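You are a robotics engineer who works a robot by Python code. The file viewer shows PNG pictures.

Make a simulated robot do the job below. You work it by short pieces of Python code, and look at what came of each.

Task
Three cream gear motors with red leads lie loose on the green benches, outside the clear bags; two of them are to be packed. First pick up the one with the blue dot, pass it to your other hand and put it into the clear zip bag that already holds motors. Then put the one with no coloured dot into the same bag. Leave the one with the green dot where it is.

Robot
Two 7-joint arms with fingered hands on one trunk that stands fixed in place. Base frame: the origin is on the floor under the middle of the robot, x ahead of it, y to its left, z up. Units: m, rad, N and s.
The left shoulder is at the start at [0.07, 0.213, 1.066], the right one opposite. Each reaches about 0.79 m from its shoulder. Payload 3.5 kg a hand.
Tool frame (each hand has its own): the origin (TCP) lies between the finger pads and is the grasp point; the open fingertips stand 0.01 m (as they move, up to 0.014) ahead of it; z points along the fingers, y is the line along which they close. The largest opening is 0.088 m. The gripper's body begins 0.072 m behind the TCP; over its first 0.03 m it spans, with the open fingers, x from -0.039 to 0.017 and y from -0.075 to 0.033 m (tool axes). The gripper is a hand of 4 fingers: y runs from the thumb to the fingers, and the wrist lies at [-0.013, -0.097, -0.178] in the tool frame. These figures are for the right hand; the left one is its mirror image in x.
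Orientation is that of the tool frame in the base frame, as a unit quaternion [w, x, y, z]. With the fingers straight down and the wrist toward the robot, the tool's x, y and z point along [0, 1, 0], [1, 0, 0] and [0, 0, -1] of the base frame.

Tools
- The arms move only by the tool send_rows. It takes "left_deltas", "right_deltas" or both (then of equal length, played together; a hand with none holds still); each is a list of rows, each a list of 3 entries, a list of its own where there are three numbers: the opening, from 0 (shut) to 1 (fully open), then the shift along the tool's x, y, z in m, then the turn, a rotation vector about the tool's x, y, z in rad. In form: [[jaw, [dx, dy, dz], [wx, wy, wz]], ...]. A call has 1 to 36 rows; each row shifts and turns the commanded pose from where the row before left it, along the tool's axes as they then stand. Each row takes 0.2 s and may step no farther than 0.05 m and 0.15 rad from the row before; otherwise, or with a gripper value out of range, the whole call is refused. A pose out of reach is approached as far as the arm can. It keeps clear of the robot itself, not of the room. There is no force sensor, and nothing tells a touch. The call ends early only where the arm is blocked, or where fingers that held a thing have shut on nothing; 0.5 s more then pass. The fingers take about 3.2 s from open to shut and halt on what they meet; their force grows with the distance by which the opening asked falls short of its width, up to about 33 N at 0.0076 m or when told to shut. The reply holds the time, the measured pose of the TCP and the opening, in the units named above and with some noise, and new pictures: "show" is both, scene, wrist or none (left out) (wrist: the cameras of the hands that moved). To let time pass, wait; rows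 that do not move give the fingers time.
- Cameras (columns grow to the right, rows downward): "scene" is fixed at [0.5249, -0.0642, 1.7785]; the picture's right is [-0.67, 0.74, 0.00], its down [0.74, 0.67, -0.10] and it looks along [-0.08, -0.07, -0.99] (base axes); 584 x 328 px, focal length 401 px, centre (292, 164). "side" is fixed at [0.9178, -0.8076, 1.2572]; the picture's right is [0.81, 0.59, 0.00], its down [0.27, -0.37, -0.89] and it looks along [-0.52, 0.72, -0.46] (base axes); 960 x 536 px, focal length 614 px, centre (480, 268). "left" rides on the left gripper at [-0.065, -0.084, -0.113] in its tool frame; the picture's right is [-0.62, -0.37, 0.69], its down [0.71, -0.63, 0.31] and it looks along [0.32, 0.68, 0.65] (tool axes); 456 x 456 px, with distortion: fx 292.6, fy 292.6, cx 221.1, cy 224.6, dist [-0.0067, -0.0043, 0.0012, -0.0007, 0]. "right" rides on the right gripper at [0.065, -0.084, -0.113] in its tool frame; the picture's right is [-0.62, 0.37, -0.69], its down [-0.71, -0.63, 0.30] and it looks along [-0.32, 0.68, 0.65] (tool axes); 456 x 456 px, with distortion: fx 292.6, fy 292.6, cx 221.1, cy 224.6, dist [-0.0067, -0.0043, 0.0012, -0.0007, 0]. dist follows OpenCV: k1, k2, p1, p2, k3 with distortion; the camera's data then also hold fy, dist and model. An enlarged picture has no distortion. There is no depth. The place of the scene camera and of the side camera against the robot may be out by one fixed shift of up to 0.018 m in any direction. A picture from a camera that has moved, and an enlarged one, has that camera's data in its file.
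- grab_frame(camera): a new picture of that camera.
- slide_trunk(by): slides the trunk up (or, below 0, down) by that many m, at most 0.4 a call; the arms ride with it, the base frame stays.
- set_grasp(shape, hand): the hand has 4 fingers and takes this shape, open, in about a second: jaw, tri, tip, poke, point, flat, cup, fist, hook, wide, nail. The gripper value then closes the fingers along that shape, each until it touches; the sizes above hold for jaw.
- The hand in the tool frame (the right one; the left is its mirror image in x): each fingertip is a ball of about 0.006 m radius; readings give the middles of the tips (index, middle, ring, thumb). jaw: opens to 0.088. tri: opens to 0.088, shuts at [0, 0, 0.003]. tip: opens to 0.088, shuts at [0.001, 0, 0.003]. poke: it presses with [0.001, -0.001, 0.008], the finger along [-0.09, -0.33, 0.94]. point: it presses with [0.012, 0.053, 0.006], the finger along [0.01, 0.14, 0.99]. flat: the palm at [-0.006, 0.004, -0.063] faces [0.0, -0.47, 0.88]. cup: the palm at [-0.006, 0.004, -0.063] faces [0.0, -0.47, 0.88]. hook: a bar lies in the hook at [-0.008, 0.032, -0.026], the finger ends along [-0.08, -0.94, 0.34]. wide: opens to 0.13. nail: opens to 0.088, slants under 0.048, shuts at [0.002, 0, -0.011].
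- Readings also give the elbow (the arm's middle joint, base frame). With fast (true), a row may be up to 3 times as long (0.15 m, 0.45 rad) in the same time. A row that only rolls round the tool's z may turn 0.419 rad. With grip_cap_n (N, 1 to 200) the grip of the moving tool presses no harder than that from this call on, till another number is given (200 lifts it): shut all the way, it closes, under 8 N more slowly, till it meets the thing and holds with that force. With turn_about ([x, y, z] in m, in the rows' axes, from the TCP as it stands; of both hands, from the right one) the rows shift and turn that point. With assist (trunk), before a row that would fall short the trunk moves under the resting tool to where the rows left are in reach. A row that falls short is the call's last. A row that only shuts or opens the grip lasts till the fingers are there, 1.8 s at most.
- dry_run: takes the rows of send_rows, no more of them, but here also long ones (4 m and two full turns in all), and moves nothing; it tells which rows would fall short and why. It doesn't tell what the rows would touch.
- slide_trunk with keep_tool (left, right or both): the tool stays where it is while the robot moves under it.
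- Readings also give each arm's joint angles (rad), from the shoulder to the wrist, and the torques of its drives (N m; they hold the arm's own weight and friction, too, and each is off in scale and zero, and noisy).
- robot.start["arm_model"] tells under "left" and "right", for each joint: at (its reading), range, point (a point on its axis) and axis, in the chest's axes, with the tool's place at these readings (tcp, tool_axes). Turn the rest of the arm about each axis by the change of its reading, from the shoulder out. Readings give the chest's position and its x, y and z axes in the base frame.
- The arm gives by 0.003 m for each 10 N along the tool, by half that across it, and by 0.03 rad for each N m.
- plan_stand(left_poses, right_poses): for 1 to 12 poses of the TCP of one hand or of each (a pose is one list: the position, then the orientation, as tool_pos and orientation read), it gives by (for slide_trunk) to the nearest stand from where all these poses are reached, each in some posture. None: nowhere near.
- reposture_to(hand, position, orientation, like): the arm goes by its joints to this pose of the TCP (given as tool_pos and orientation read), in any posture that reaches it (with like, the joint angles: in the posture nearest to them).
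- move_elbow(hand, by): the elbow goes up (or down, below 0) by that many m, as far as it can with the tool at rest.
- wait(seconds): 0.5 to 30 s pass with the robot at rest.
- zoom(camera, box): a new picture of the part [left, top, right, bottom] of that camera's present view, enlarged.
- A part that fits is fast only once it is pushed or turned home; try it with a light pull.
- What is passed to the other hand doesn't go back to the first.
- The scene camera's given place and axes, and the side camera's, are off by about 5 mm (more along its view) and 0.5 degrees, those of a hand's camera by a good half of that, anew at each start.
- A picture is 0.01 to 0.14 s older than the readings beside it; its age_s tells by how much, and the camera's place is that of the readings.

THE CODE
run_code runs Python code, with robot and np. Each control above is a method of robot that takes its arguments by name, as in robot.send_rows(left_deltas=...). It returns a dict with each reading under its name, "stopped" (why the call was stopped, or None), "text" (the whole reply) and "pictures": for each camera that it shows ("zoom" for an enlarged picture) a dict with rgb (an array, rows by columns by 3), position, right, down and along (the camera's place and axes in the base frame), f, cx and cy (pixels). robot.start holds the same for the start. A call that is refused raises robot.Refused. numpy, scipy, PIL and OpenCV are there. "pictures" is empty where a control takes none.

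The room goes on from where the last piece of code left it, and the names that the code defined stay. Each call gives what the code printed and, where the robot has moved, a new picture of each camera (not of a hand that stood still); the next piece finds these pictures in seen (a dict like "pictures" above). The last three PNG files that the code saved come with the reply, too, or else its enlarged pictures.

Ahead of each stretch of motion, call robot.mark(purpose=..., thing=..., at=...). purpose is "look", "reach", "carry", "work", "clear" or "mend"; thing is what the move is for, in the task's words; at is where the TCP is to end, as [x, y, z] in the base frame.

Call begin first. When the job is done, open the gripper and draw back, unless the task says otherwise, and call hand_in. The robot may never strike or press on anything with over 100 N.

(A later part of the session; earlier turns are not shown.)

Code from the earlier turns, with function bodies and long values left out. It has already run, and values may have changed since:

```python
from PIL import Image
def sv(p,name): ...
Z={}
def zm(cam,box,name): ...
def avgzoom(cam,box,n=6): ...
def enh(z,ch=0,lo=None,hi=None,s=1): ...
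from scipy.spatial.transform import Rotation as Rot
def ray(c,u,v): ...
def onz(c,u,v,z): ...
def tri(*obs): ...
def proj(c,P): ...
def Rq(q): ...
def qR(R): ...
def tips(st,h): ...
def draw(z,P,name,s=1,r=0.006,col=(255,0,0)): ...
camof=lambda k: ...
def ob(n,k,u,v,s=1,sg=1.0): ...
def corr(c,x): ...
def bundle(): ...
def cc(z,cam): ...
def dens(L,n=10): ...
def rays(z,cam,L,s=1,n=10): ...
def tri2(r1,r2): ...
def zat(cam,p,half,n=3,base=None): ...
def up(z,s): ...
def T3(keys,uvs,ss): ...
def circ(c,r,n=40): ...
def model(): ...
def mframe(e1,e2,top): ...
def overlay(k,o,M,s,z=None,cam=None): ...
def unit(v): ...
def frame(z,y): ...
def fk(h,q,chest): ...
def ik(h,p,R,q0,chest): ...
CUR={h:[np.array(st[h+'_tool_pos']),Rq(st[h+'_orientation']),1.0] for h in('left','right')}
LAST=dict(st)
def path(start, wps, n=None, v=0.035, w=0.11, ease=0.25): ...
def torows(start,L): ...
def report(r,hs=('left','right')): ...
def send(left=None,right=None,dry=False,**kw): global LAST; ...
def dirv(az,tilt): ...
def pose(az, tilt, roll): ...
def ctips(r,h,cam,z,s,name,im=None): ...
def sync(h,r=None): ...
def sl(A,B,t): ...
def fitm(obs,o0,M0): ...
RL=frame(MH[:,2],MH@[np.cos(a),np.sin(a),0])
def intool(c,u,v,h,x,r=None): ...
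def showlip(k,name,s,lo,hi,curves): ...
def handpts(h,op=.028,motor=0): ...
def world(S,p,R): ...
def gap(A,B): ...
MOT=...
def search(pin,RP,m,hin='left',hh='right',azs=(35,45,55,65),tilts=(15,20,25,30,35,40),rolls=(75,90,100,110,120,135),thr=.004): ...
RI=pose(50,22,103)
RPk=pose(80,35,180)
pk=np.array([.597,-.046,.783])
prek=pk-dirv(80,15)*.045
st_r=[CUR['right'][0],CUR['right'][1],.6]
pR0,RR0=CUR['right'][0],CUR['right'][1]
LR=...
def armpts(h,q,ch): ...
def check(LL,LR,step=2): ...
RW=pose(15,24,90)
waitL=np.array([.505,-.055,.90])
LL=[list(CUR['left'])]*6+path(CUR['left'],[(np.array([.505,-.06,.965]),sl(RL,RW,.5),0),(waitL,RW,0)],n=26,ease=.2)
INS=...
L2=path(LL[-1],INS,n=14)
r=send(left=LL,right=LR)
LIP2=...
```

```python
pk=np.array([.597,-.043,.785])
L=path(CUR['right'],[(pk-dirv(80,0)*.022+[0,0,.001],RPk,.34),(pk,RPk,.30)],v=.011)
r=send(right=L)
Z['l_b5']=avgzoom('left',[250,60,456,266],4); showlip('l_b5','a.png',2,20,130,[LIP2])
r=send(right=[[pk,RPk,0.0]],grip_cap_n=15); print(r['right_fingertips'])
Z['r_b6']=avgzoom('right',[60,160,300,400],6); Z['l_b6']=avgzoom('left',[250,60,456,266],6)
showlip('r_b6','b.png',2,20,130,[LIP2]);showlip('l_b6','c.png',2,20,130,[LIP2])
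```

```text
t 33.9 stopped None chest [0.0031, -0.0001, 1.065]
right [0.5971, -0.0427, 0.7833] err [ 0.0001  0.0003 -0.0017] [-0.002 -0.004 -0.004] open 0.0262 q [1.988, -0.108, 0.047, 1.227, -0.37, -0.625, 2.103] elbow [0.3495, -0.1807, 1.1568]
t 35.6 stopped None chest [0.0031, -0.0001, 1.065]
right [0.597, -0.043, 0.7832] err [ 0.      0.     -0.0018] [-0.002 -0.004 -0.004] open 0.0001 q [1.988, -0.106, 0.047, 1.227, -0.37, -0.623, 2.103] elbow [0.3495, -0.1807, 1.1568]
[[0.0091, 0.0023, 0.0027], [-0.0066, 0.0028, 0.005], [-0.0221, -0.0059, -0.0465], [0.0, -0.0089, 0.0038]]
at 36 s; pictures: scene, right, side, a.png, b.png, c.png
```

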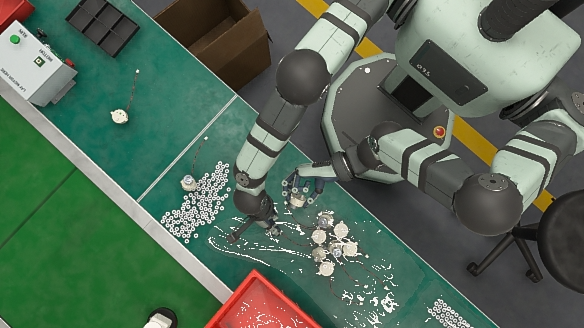

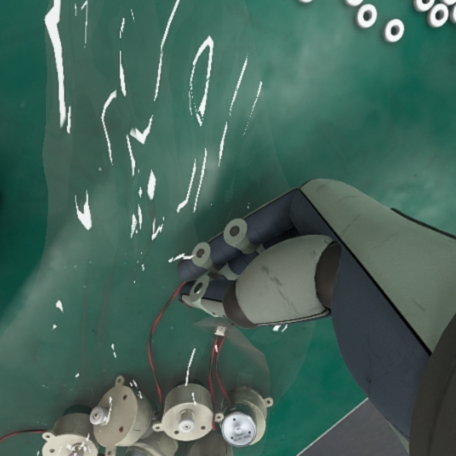

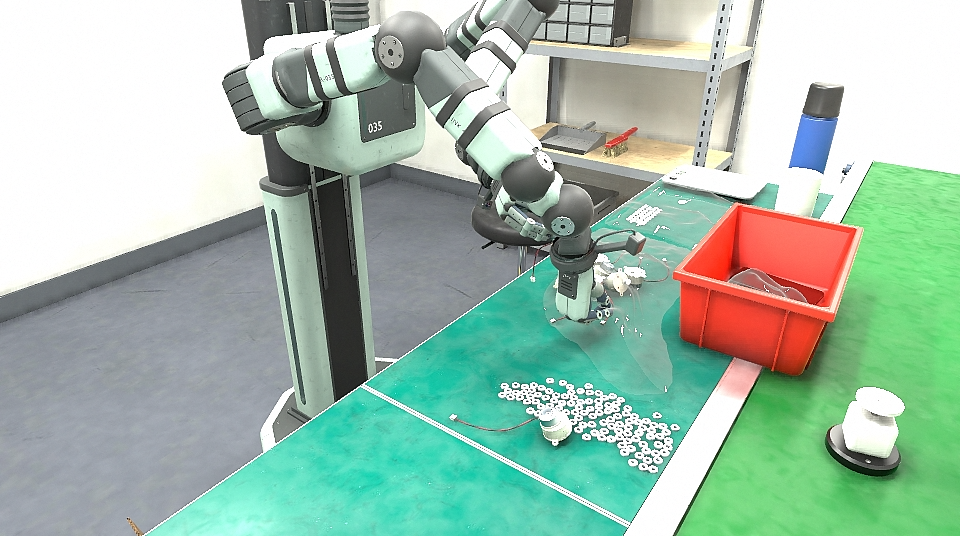

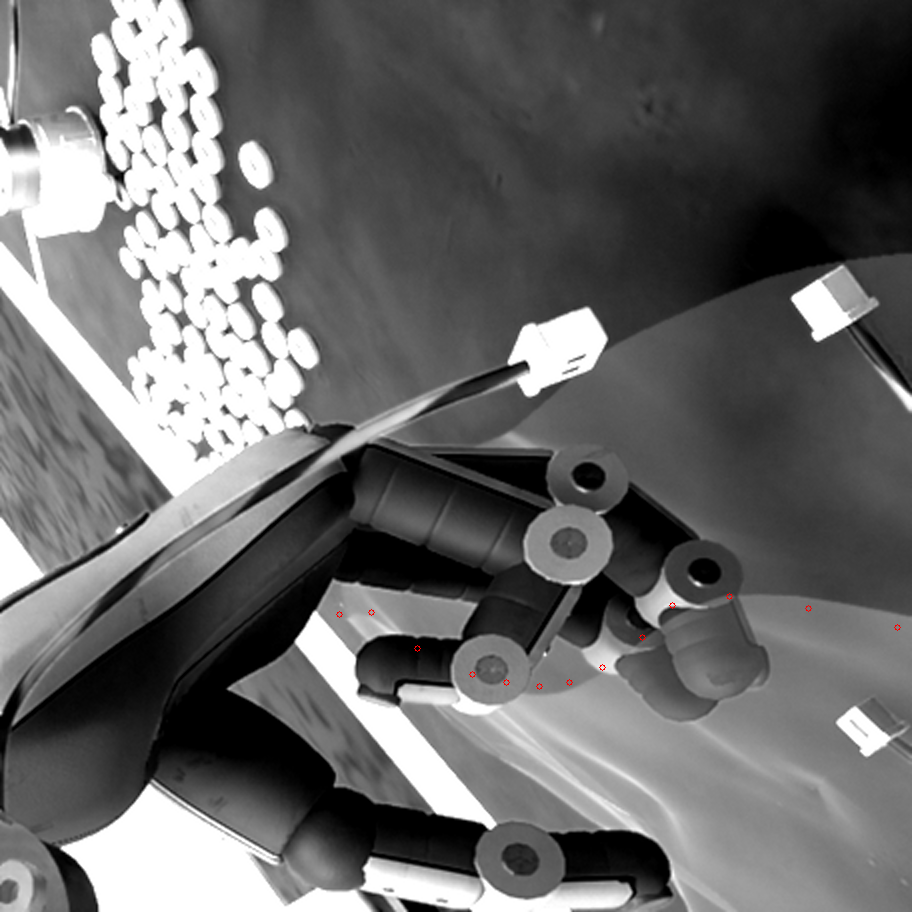

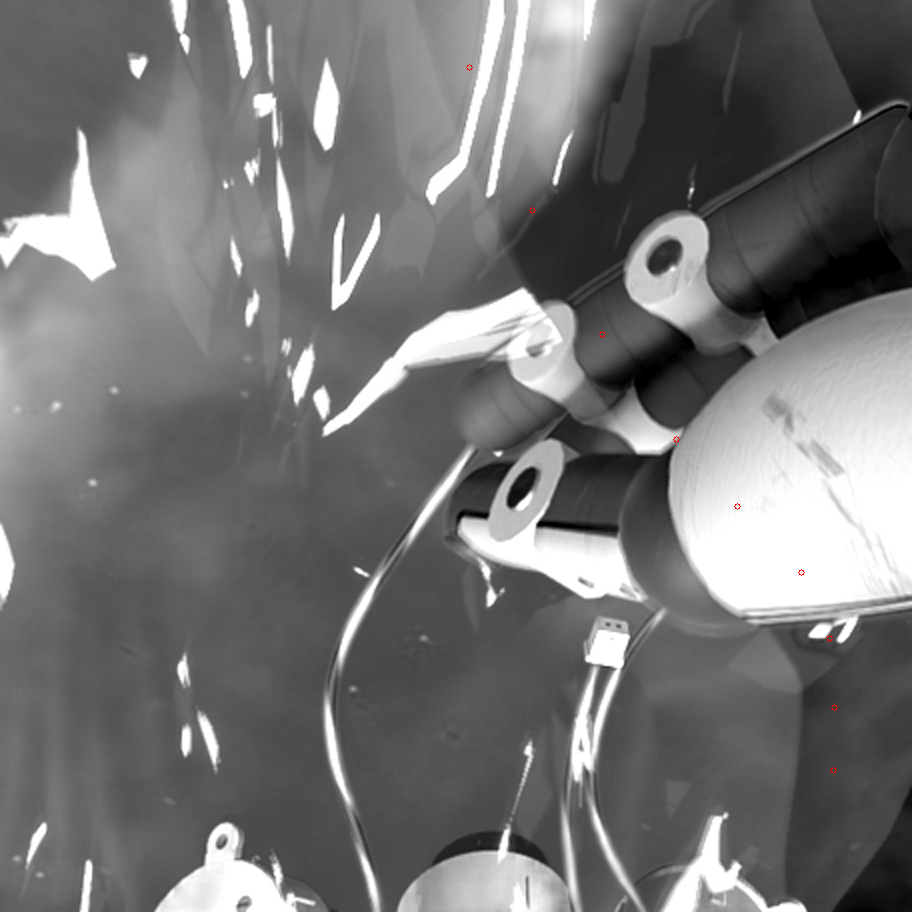

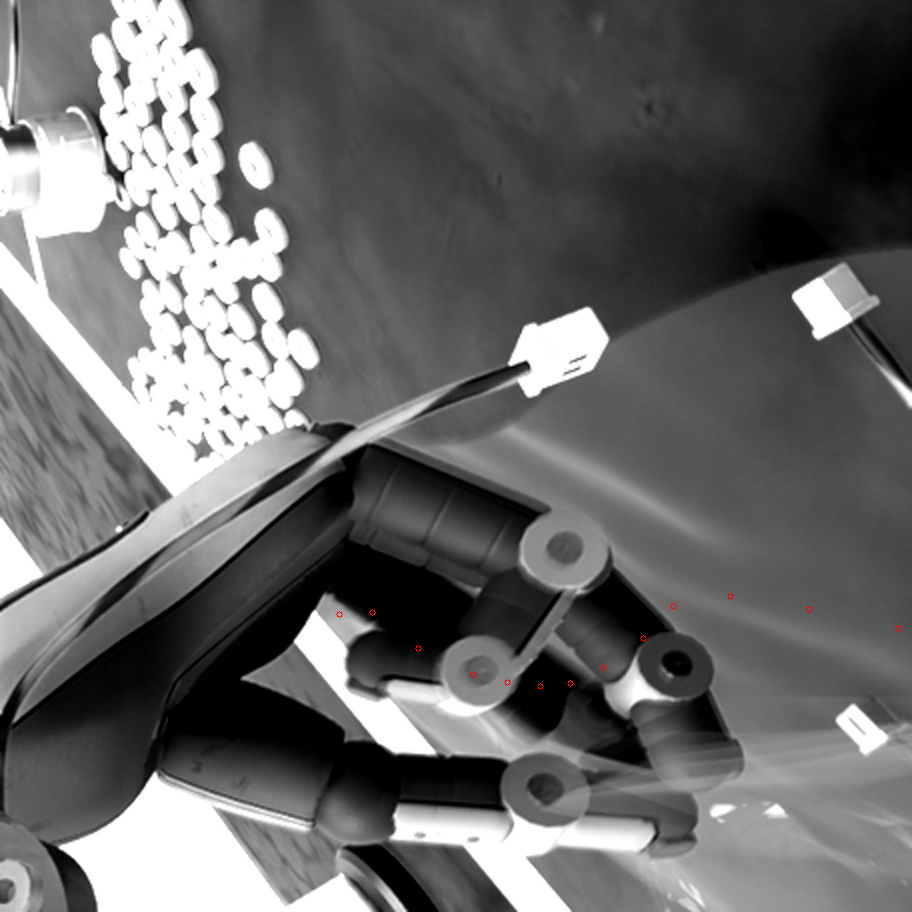

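```python
Z['c_ref']=avgzoom('scene',[195,185,405,328],8)
robot.mark(purpose='work',thing='hold open the mouth of the clear zip bag',at=[.603,-.03,.858])
L=path(CUR['right'],[(np.array([.60,-.038,.825]),pose(82,40,180),0)],v=.007)
r=send(right=L)
def views(tag):
    Z['c_'+tag]=avgzoom('scene',[195,185,405,328],8);Z['s_'+tag]=avgzoom('side',[480,200,720,410],5);Z['l_'+tag]=avgzoom('left',[126,20,456,350],5)
    showlip('c_'+tag,'a.png',2,20,130,[]);showlip('s_'+tag,'b.png',1,0,220,[]);showlip('l_'+tag,'c.png',2,20,150,[])
views('u1')
```

```text
t 38.9 stopped None chest [0.0031, -0.0001, 1.065]
right [0.6006, -0.0374, 0.8249] err [ 0.0006  0.0006 -0.0001] [ 0.008 -0.002 -0.009] open 0.0001 q [2.073, -0.15, 0.056, 1.199, -0.342, -0.763, 2.126] elbow [0.3403, -0.1647, 1.1839]
at 39 s; pictures: scene, right, side, a.png, b.png, c.png
```

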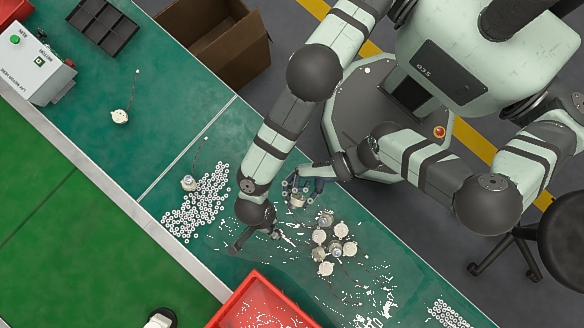

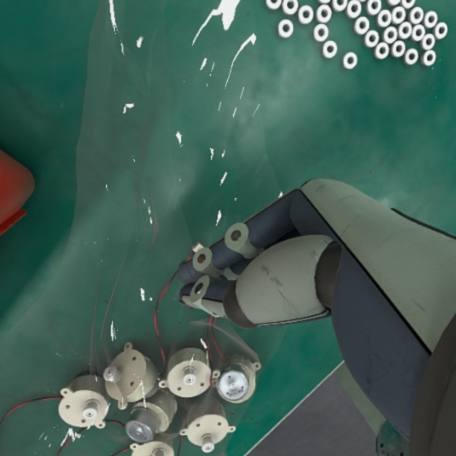

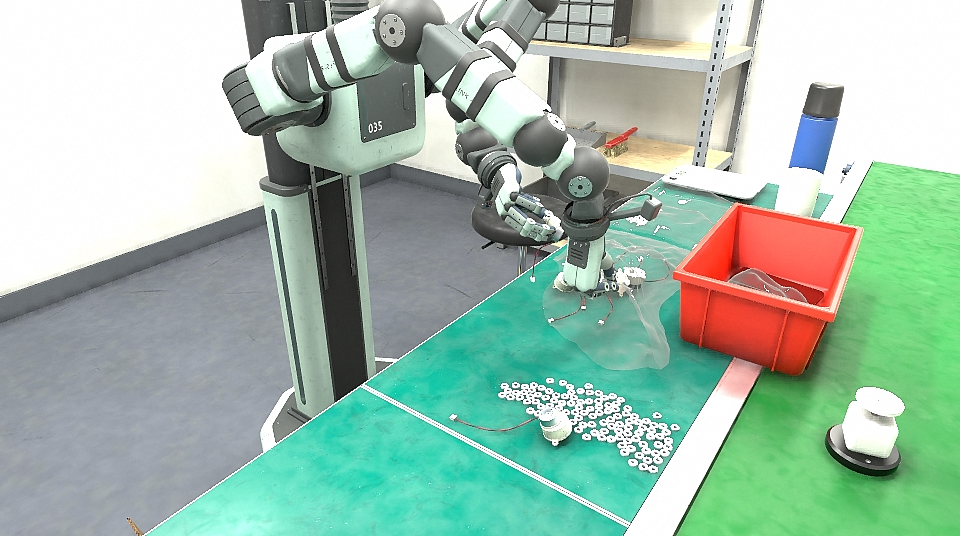

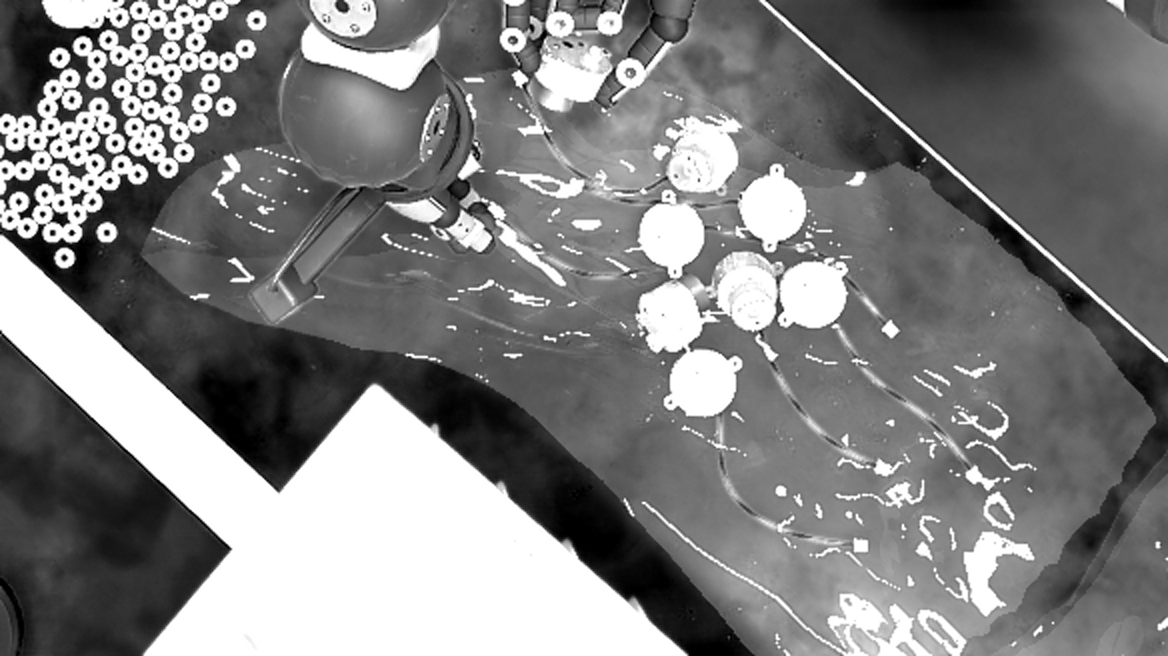

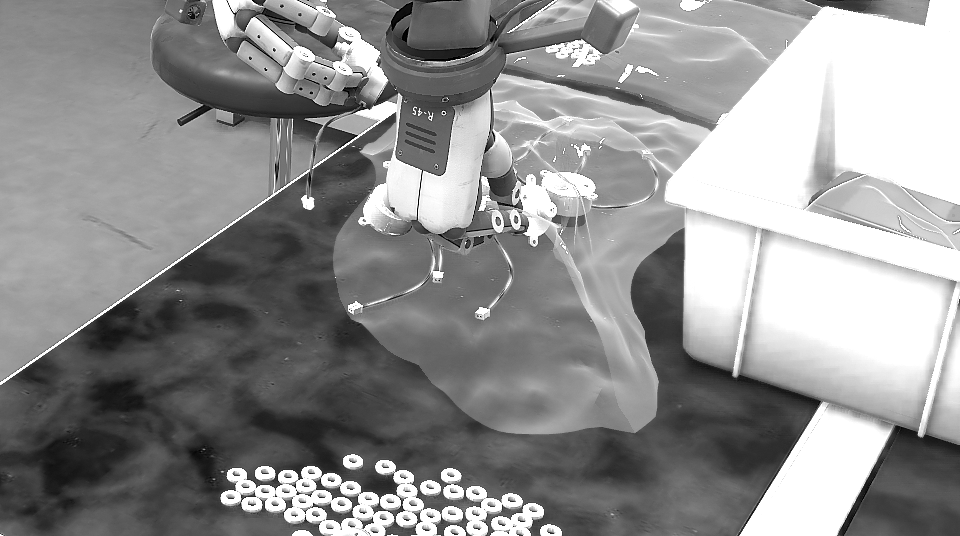

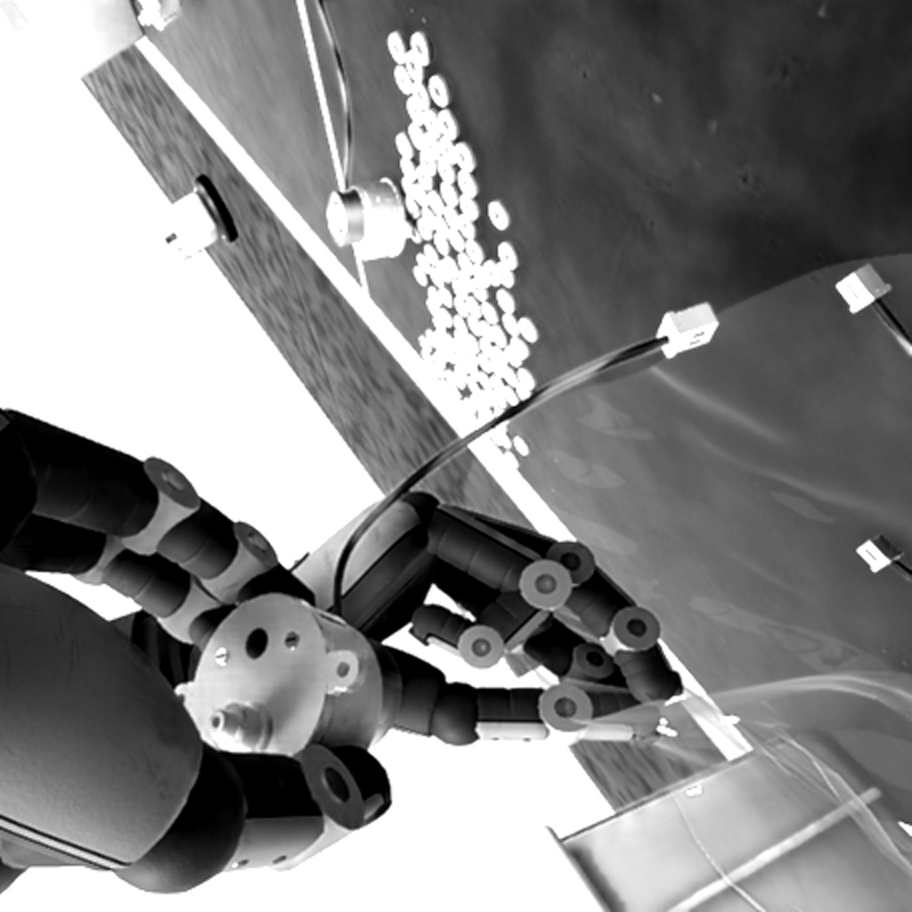

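```python
L=path(CUR['right'],[(np.array([.602,-.022,.858]),pose(84,46,180),0)],v=.007)
send(right=L,dry=True)
r=send(right=L)
views('u2')
```

```text
7 rows; max {'right_deltas': (np.float64(0.007), np.float64(0.021))} every row is in reach
right fingertips at the last pose, as now bent (base frame): [[0.612, -0.02, 0.857], [0.596, -0.018, 0.854], [0.578, -0.054, 0.9], [0.604, -0.013, 0.861]]
t 41.1 stopped None chest [0.0029, 0.0002, 1.065]
right [0.6034, -0.0201, 0.8567] err [ 0.0014  0.0019 -0.0013] [-0.001 -0.005 -0.005] open 0.0001 q [2.115, -0.229, 0.065, 1.105, -0.295, -0.927, 2.152] elbow [0.3303, -0.1462, 1.1907]
at 42 s; pictures: scene, right, side, a.png, b.png, c.png
```

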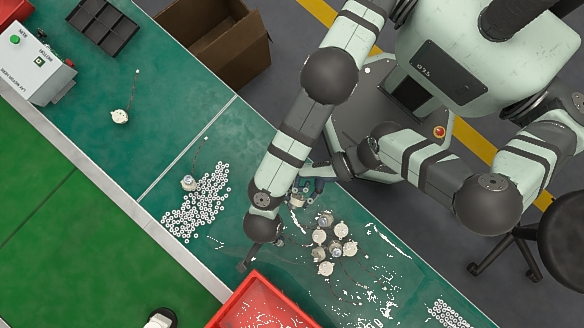

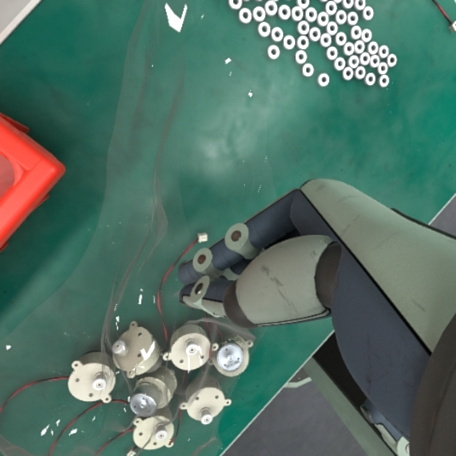

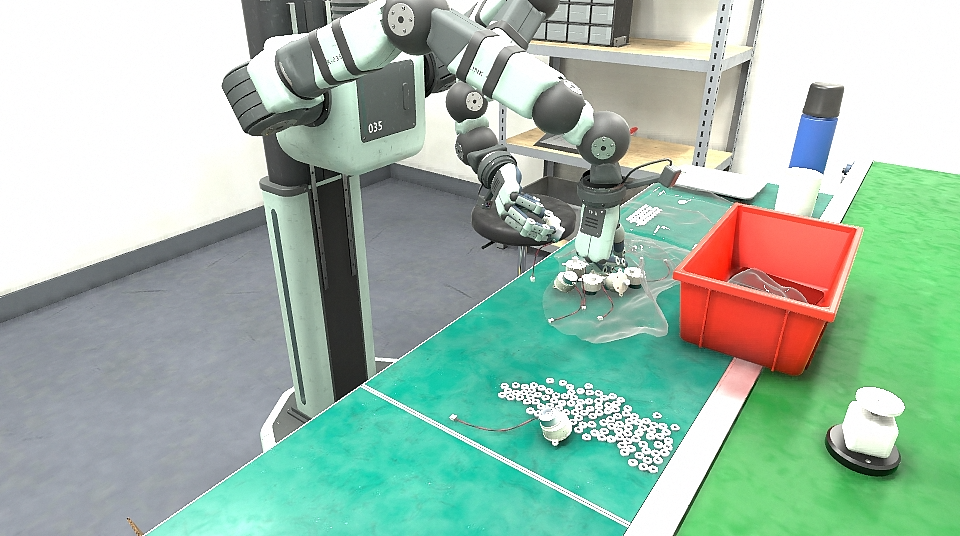

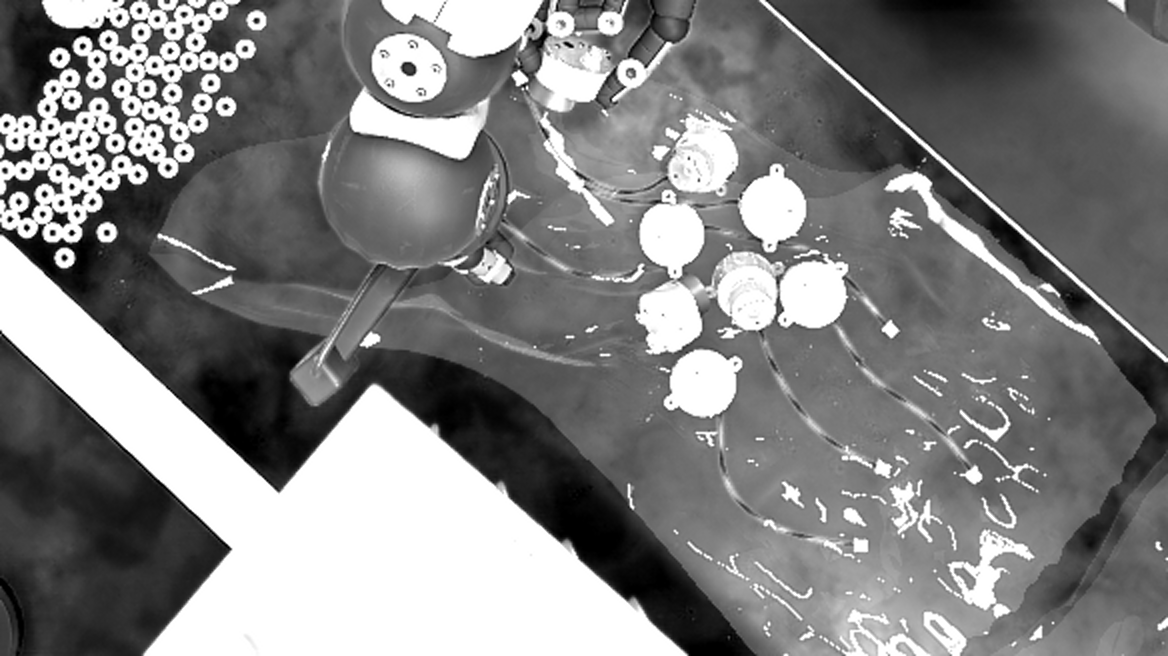

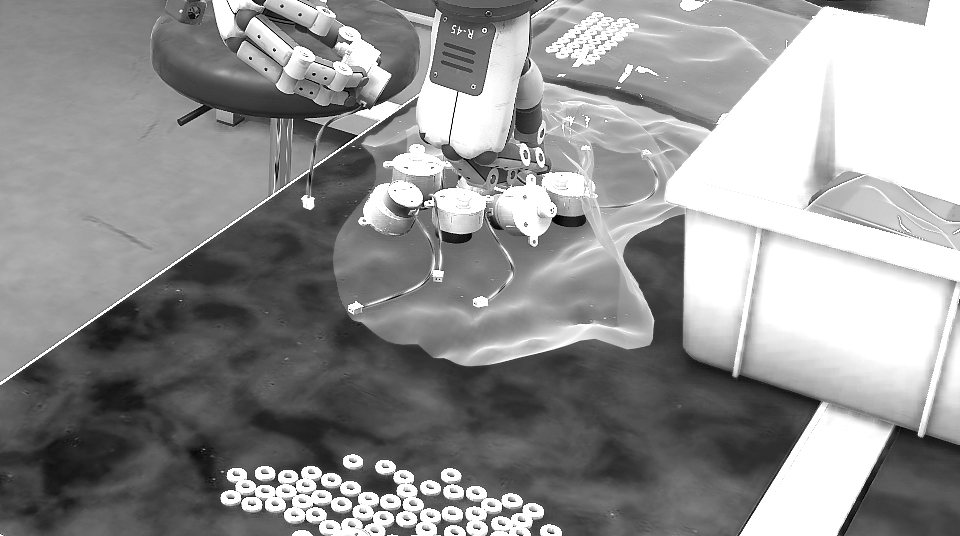

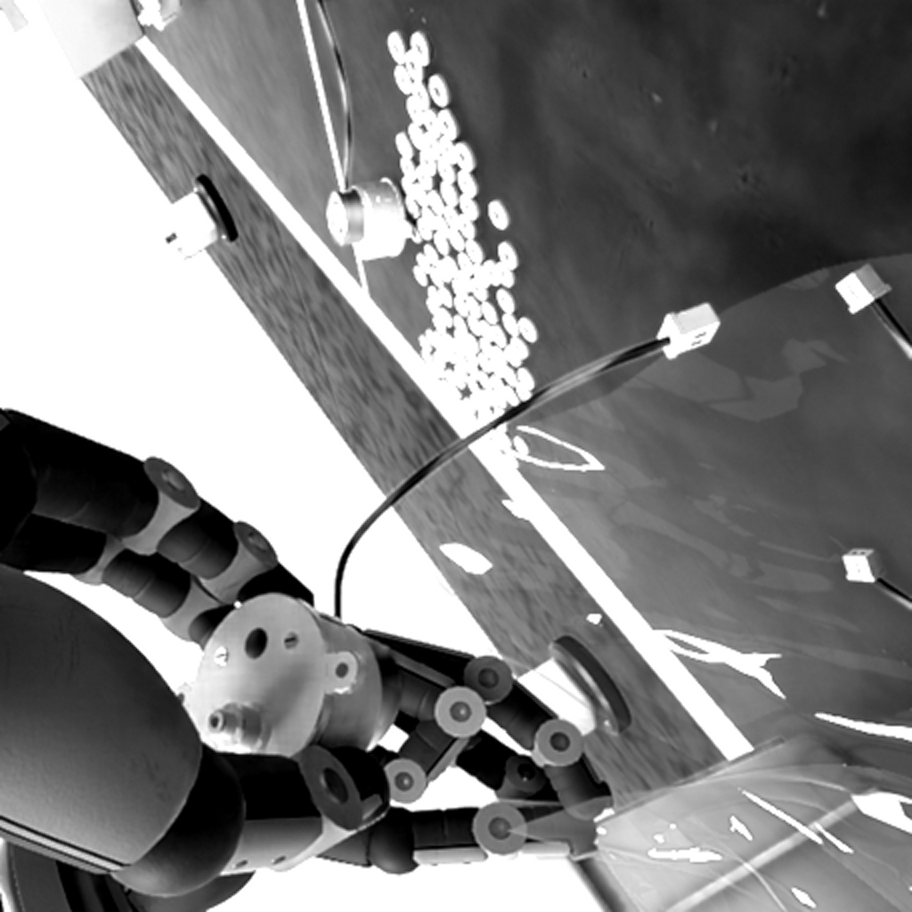

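```python
def curve3(k1,L1,s1,k2,L2,s2):
    A=rays(Z[k1],camof(k1),L1,s1,1);B=rays(Z[k2],camof(k2),L2,s2,20);o=[]
    for r_ in A:
        L=[tri2(r_,s) for s in B]; i=int(np.argmin([l[1] for l in L])); o.append(np.r_[L[i][0],L[i][1]])
    return np.array(o)
low=curve3('c_u2',[(150,252),(170,205),(210,165),(260,143),(325,133),(520,72)],2,'s_u2',[(640,350),(590,339),(545,351),(500,363),(465,365),(432,357),(418,343),(385,335),(350,310),(337,285)],1);print(low.round(3))
seam=curve3('c_u2',[(150,252),(200,298),(270,328),(390,347),(440,358),(490,378),(540,410),(600,480)],2,'s_u2',[(650,345),(654,320),(642,290),(623,258),(627,240),(650,225),(682,213)],1);print(seam.round(3))
print('held conn',T3(['s_u2','l_u2'],[(308,202),(691,328)],[1,2]))
print('k1',T3(['s_u2','l_u2'],[(481,301),(860,565)],[1,2]))
print('k0',T3(['s_u2','l_u2'],[(355,309),(862,289)],[1,2]))
Z['r_u2']=avgzoom('right',[0,100,356,456],6);showlip('r_u2','a.png',2,20,150,[low[:,:3],seam[:,:3]])
Z['l_u3']=avgzoom('left',[250,200,456,406],6);showlip('l_u3','b.png',2,None,150,[low[:,:3],seam[:,:3]])
Z['s_u3']=avgzoom('side',[530,215,700,345],8);showlip('s_u3','c.png',1,None,150,[low[:,:3],seam[:,:3]])
```

```text
[[ 0.717 -0.153  0.843  0.   ]
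 [ 0.693 -0.162  0.84   0.   ]
 [ 0.667 -0.162  0.822  0.   ]
 [ 0.643 -0.152  0.804  0.   ]
 [ 0.618 -0.131  0.784  0.   ]
 [ 0.523 -0.074  0.753  0.   ]]
[[ 0.707 -0.148  0.888  0.   ]
 [ 0.719 -0.119  0.832  0.   ]
 [ 0.708 -0.082  0.819  0.   ]
 [ 0.675 -0.028  0.813  0.   ]
 [ 0.663 -0.005  0.806  0.   ]
 [ 0.654  0.023  0.795  0.   ]
 [ 0.654  0.058  0.756  0.   ]
 [ 0.657  0.104  0.783  0.   ]]
held conn (array([ 0.48297846, -0.06258674,  0.81092021]), [0.0001, 0.0001])
k1 (array([ 0.58874836, -0.03022933,  0.76186865]), [0.0, 0.0])
k0 (array([ 0.52473953, -0.07007876,  0.75299636]), [0.0006, 0.0006])
at 45 s; pictures: a.png, b.png, c.png
```

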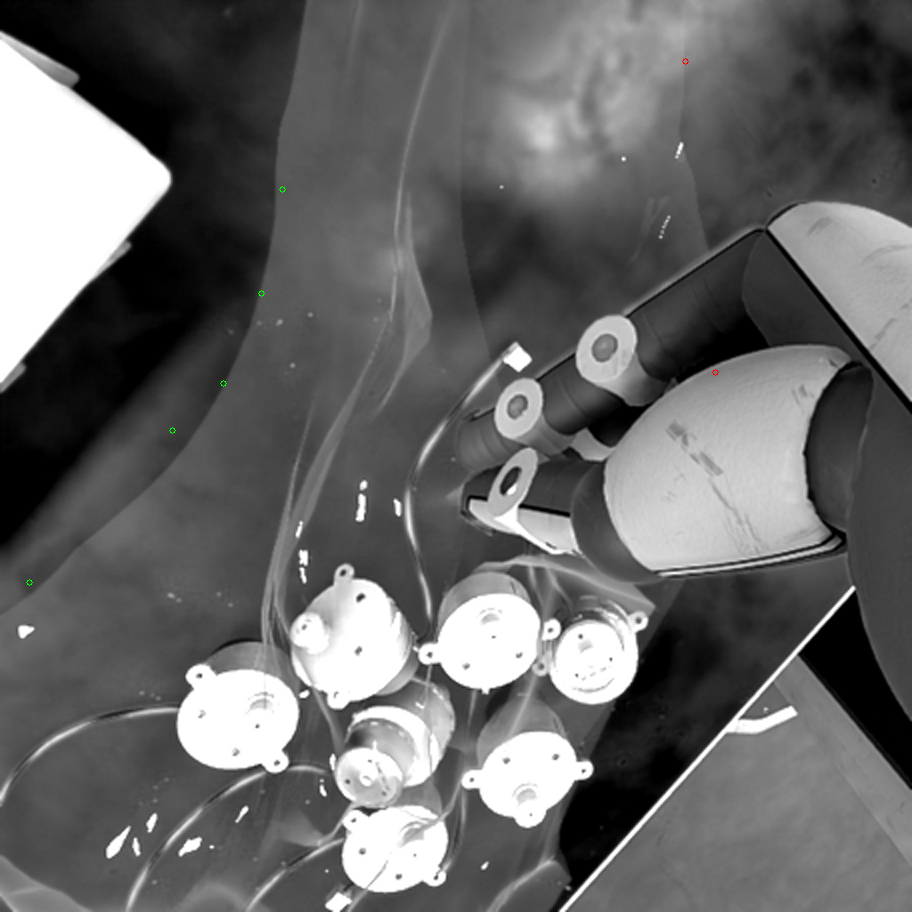

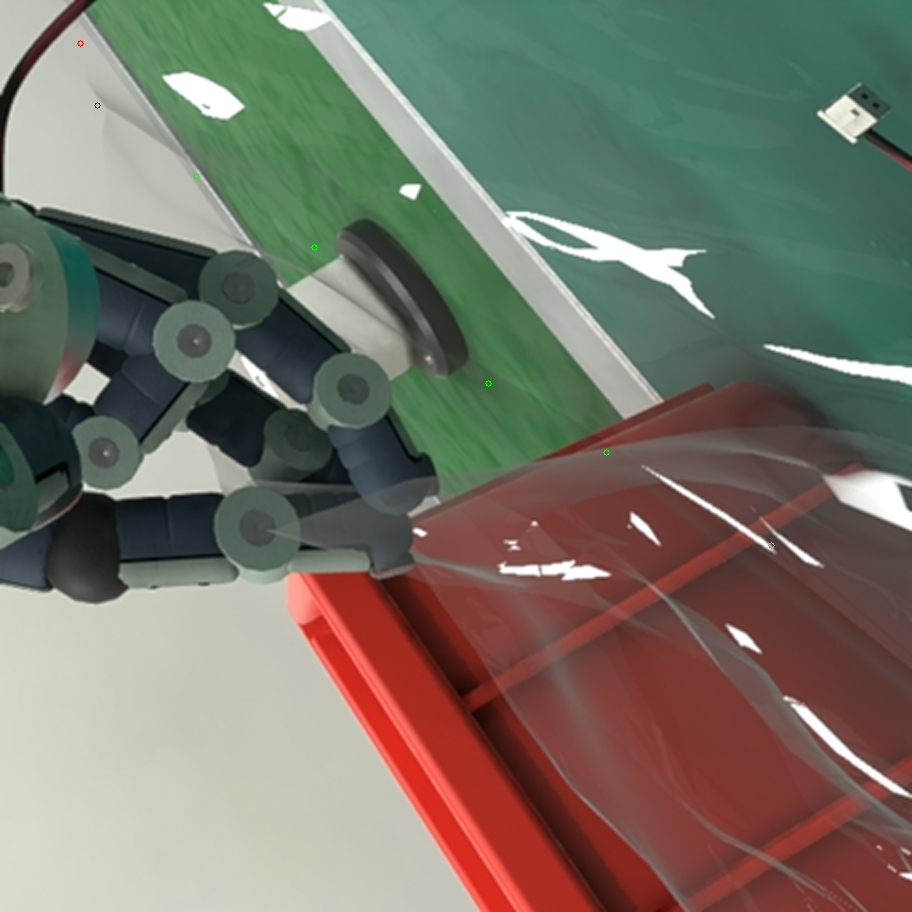

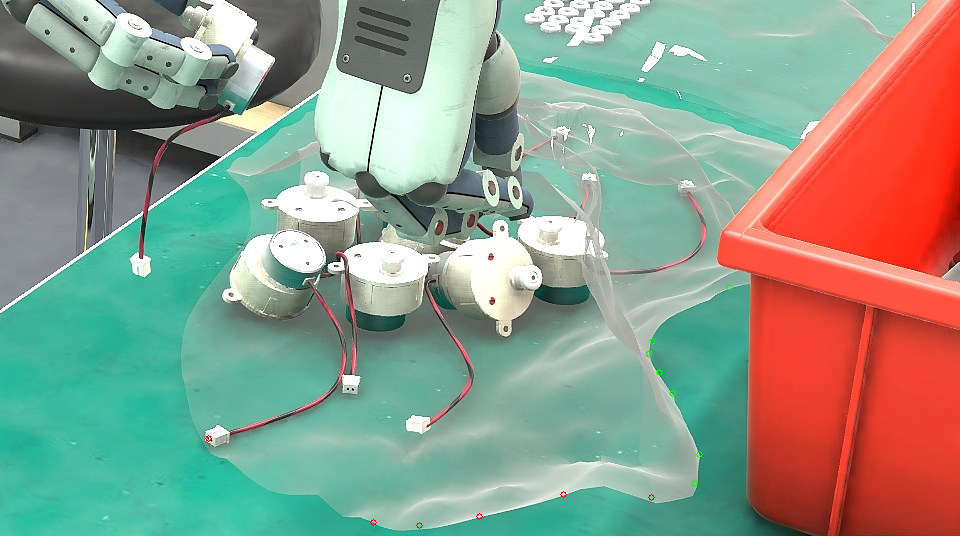

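```python
Z['l_u4']=avgzoom('left',[260,260,456,456],10);
im=Z['l_u4']['rgbf']; Image.fromarray(enh(Z['l_u4'],2,20,220,2)).save('a.png')
Z['r_u4']=avgzoom('right',[150,260,300,410],10);showlip('r_u4','b.png',2,30,140,[])
Z['c_u4']=avgzoom('scene',[255,190,375,260],14);showlip('c_u4','c.png',2,35,100,[])
```

```text
at 45 s; pictures: a.png, b.png, c.png
```

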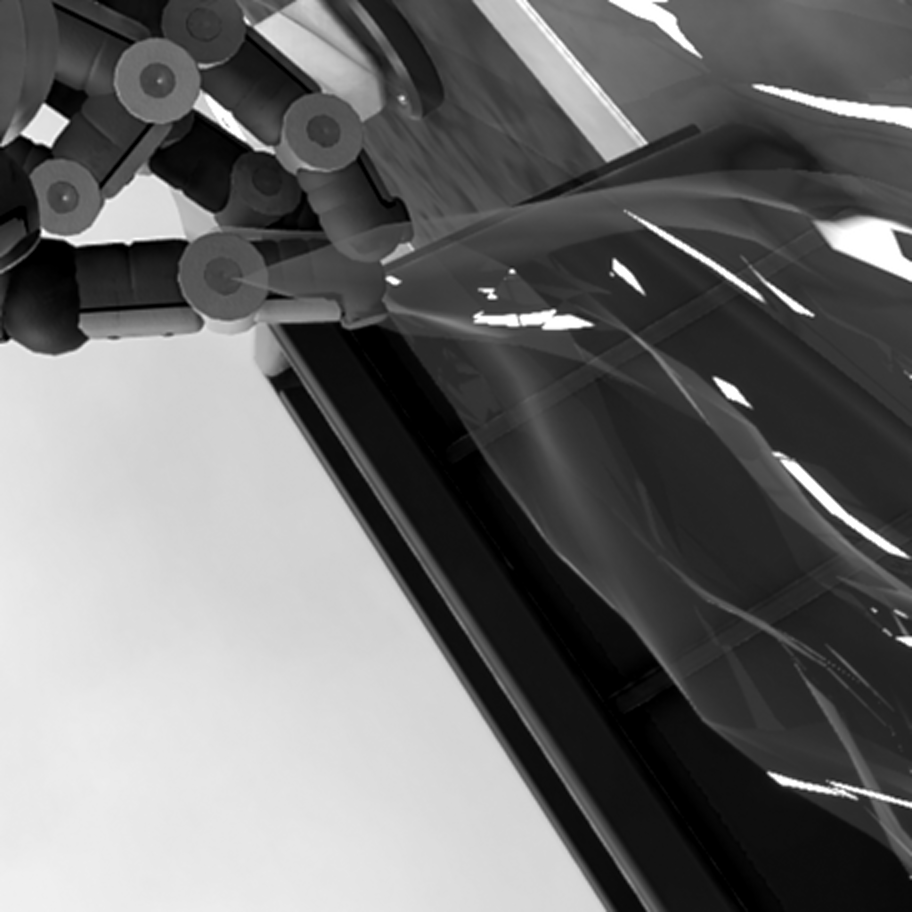

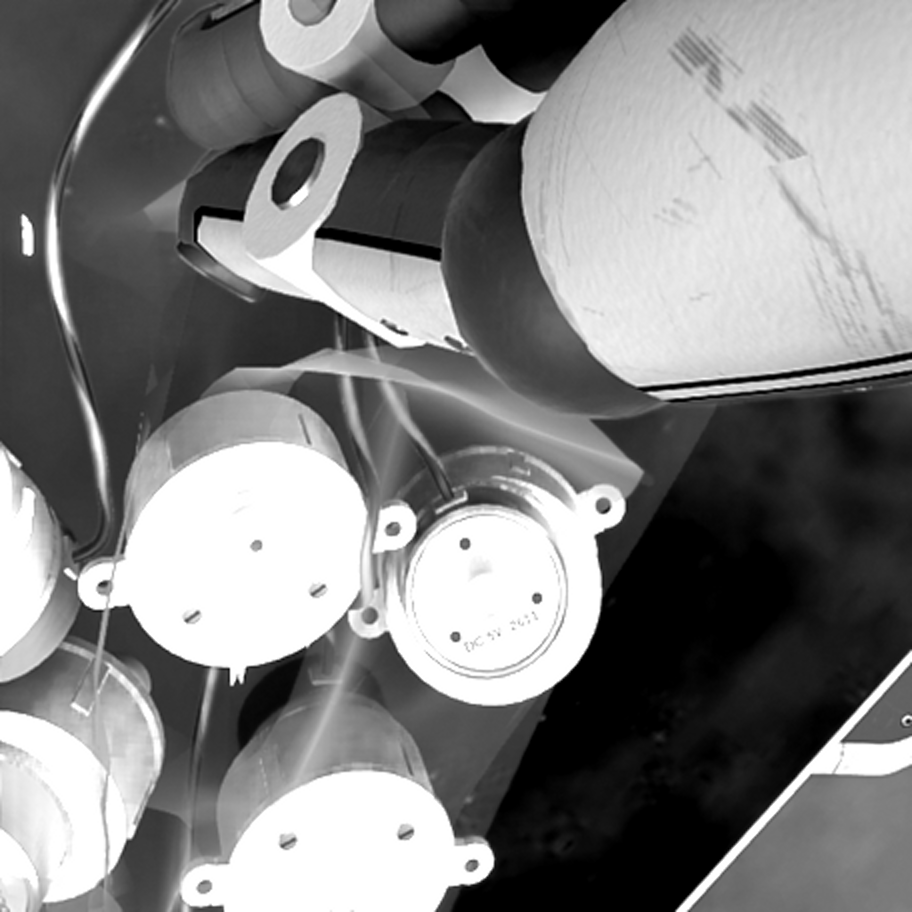

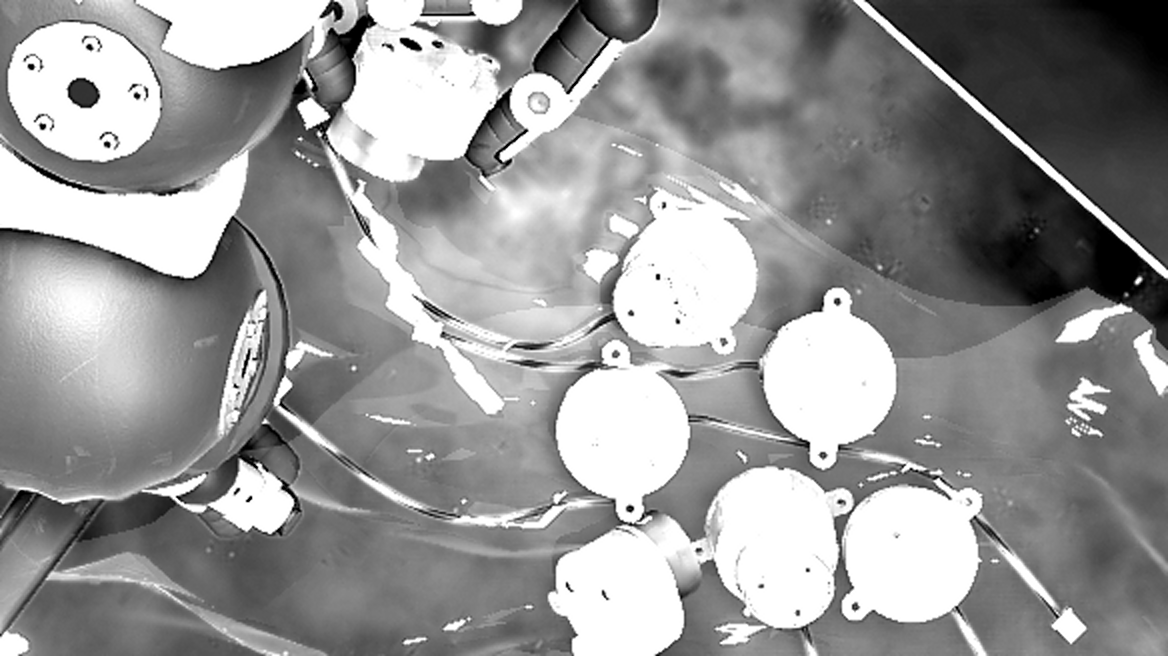

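```python
print(T3(['r_u4','c_u4','l_u4'],[(646,478),(390,208),(232,280)],[2,2,2]))
NL=curve3('c_u4',[(400,212),(440,235),(490,268),(545,298),(600,315)],2,'l_u4',[(232,280),(330,245),(420,220),(520,203),(620,183),(720,170),(820,170),(910,180)],2);print(NL.round(3))
NL2=curve3('c_u4',[(400,212),(440,235),(490,268),(545,298),(600,315),(750,345),(900,358)],2,'r_u4',[(646,478),(600,545),(520,660),(470,730),(420,790),(350,900)],2);print(NL2.round(3))
cu=cc(Z['c_u2'],'scene')
MOT=np.array([np.r_[onz(cu,u/2,v/2,.775)[:2],.77,.023] for u,v in[(702,158),(672,235),(772,207),(668,315),(747,288),(813,295),(703,382)]]);print(MOT.round(3))
```

```text
(array([ 0.54355065, -0.02427403,  0.87022636]), [0.0177, 0.0216, 0.012])
[[ 0.529 -0.027  0.88   0.012]
 [ 0.526 -0.021  0.88   0.006]
 [ 0.524 -0.012  0.868  0.   ]
 [ 0.521  0.005  0.824  0.   ]
 [ 0.515  0.014  0.822  0.005]]
[[ 0.533 -0.023  0.835  0.014]
 [ 0.529 -0.017  0.829  0.009]
 [ 0.525 -0.008  0.822  0.002]
 [ 0.52   0.006  0.818  0.   ]
 [ 0.514  0.02   0.813  0.   ]
 [ 0.494  0.056  0.791  0.   ]
 [ 0.468  0.091  0.764  0.001]]
[[0.491 0.033 0.77  0.023]
 [0.534 0.048 0.77  0.023]
 [0.486 0.079 0.77  0.023]
 [0.567 0.075 0.77  0.023]
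 [0.528 0.098 0.77  0.023]
 [0.507 0.127 0.77  0.023]
 [0.582 0.113 0.77  0.023]]
at 45 s; pictures: none, as the robot has not moved
```

```python
print(T3(['r_u4','l_u4'],[(646,478),(232,280)],[2,2]))
NL=curve3('l_u4',[(232,280),(330,245),(420,220),(520,203),(620,183),(720,170),(820,170),(910,180)],2,'r_u4',[(646,478),(600,545),(520,660),(470,730),(420,790),(350,900)],2);print(NL.round(3))
NLb=curve3('l_u4',[(232,280),(330,290),(420,315),(520,335),(600,355),(680,385),(740,430),(830,530),(910,595)],2,'r_u4',[(646,478),(600,545),(520,660),(470,730),(420,790),(350,900)],2);print(NLb.round(3))
showlip('c_u4','c.png',2,35,100,[NL[:,:3],NLb[:,:3]])
showlip('r_u4','b.png',2,None,100,[])
showlip('l_u4','a.png',2,None,100,[])
```

```text
(array([ 0.56940772, -0.01898187,  0.87785038]), [0.0008, 0.0008])
[[ 0.569 -0.018  0.878  0.   ]
 [ 0.559 -0.015  0.865  0.   ]
 [ 0.551 -0.011  0.855  0.   ]
 [ 0.543 -0.007  0.845  0.   ]
 [ 0.536 -0.004  0.837  0.   ]
 [ 0.53   0.     0.829  0.   ]
 [ 0.525  0.005  0.823  0.   ]
 [ 0.521  0.009  0.819  0.   ]]
[[ 0.569 -0.018  0.878  0.   ]
 [ 0.561 -0.01   0.868  0.   ]
 [ 0.554 -0.002  0.861  0.   ]
 [ 0.548  0.005  0.854  0.   ]
 [ 0.543  0.01   0.849  0.   ]
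 [ 0.539  0.016  0.845  0.   ]
 [ 0.537  0.022  0.843  0.   ]
 [ 0.536  0.033  0.843  0.   ]
 [ 0.534  0.04   0.841  0.   ]]
at 45 s; pictures: c.png, b.png, a.png
```

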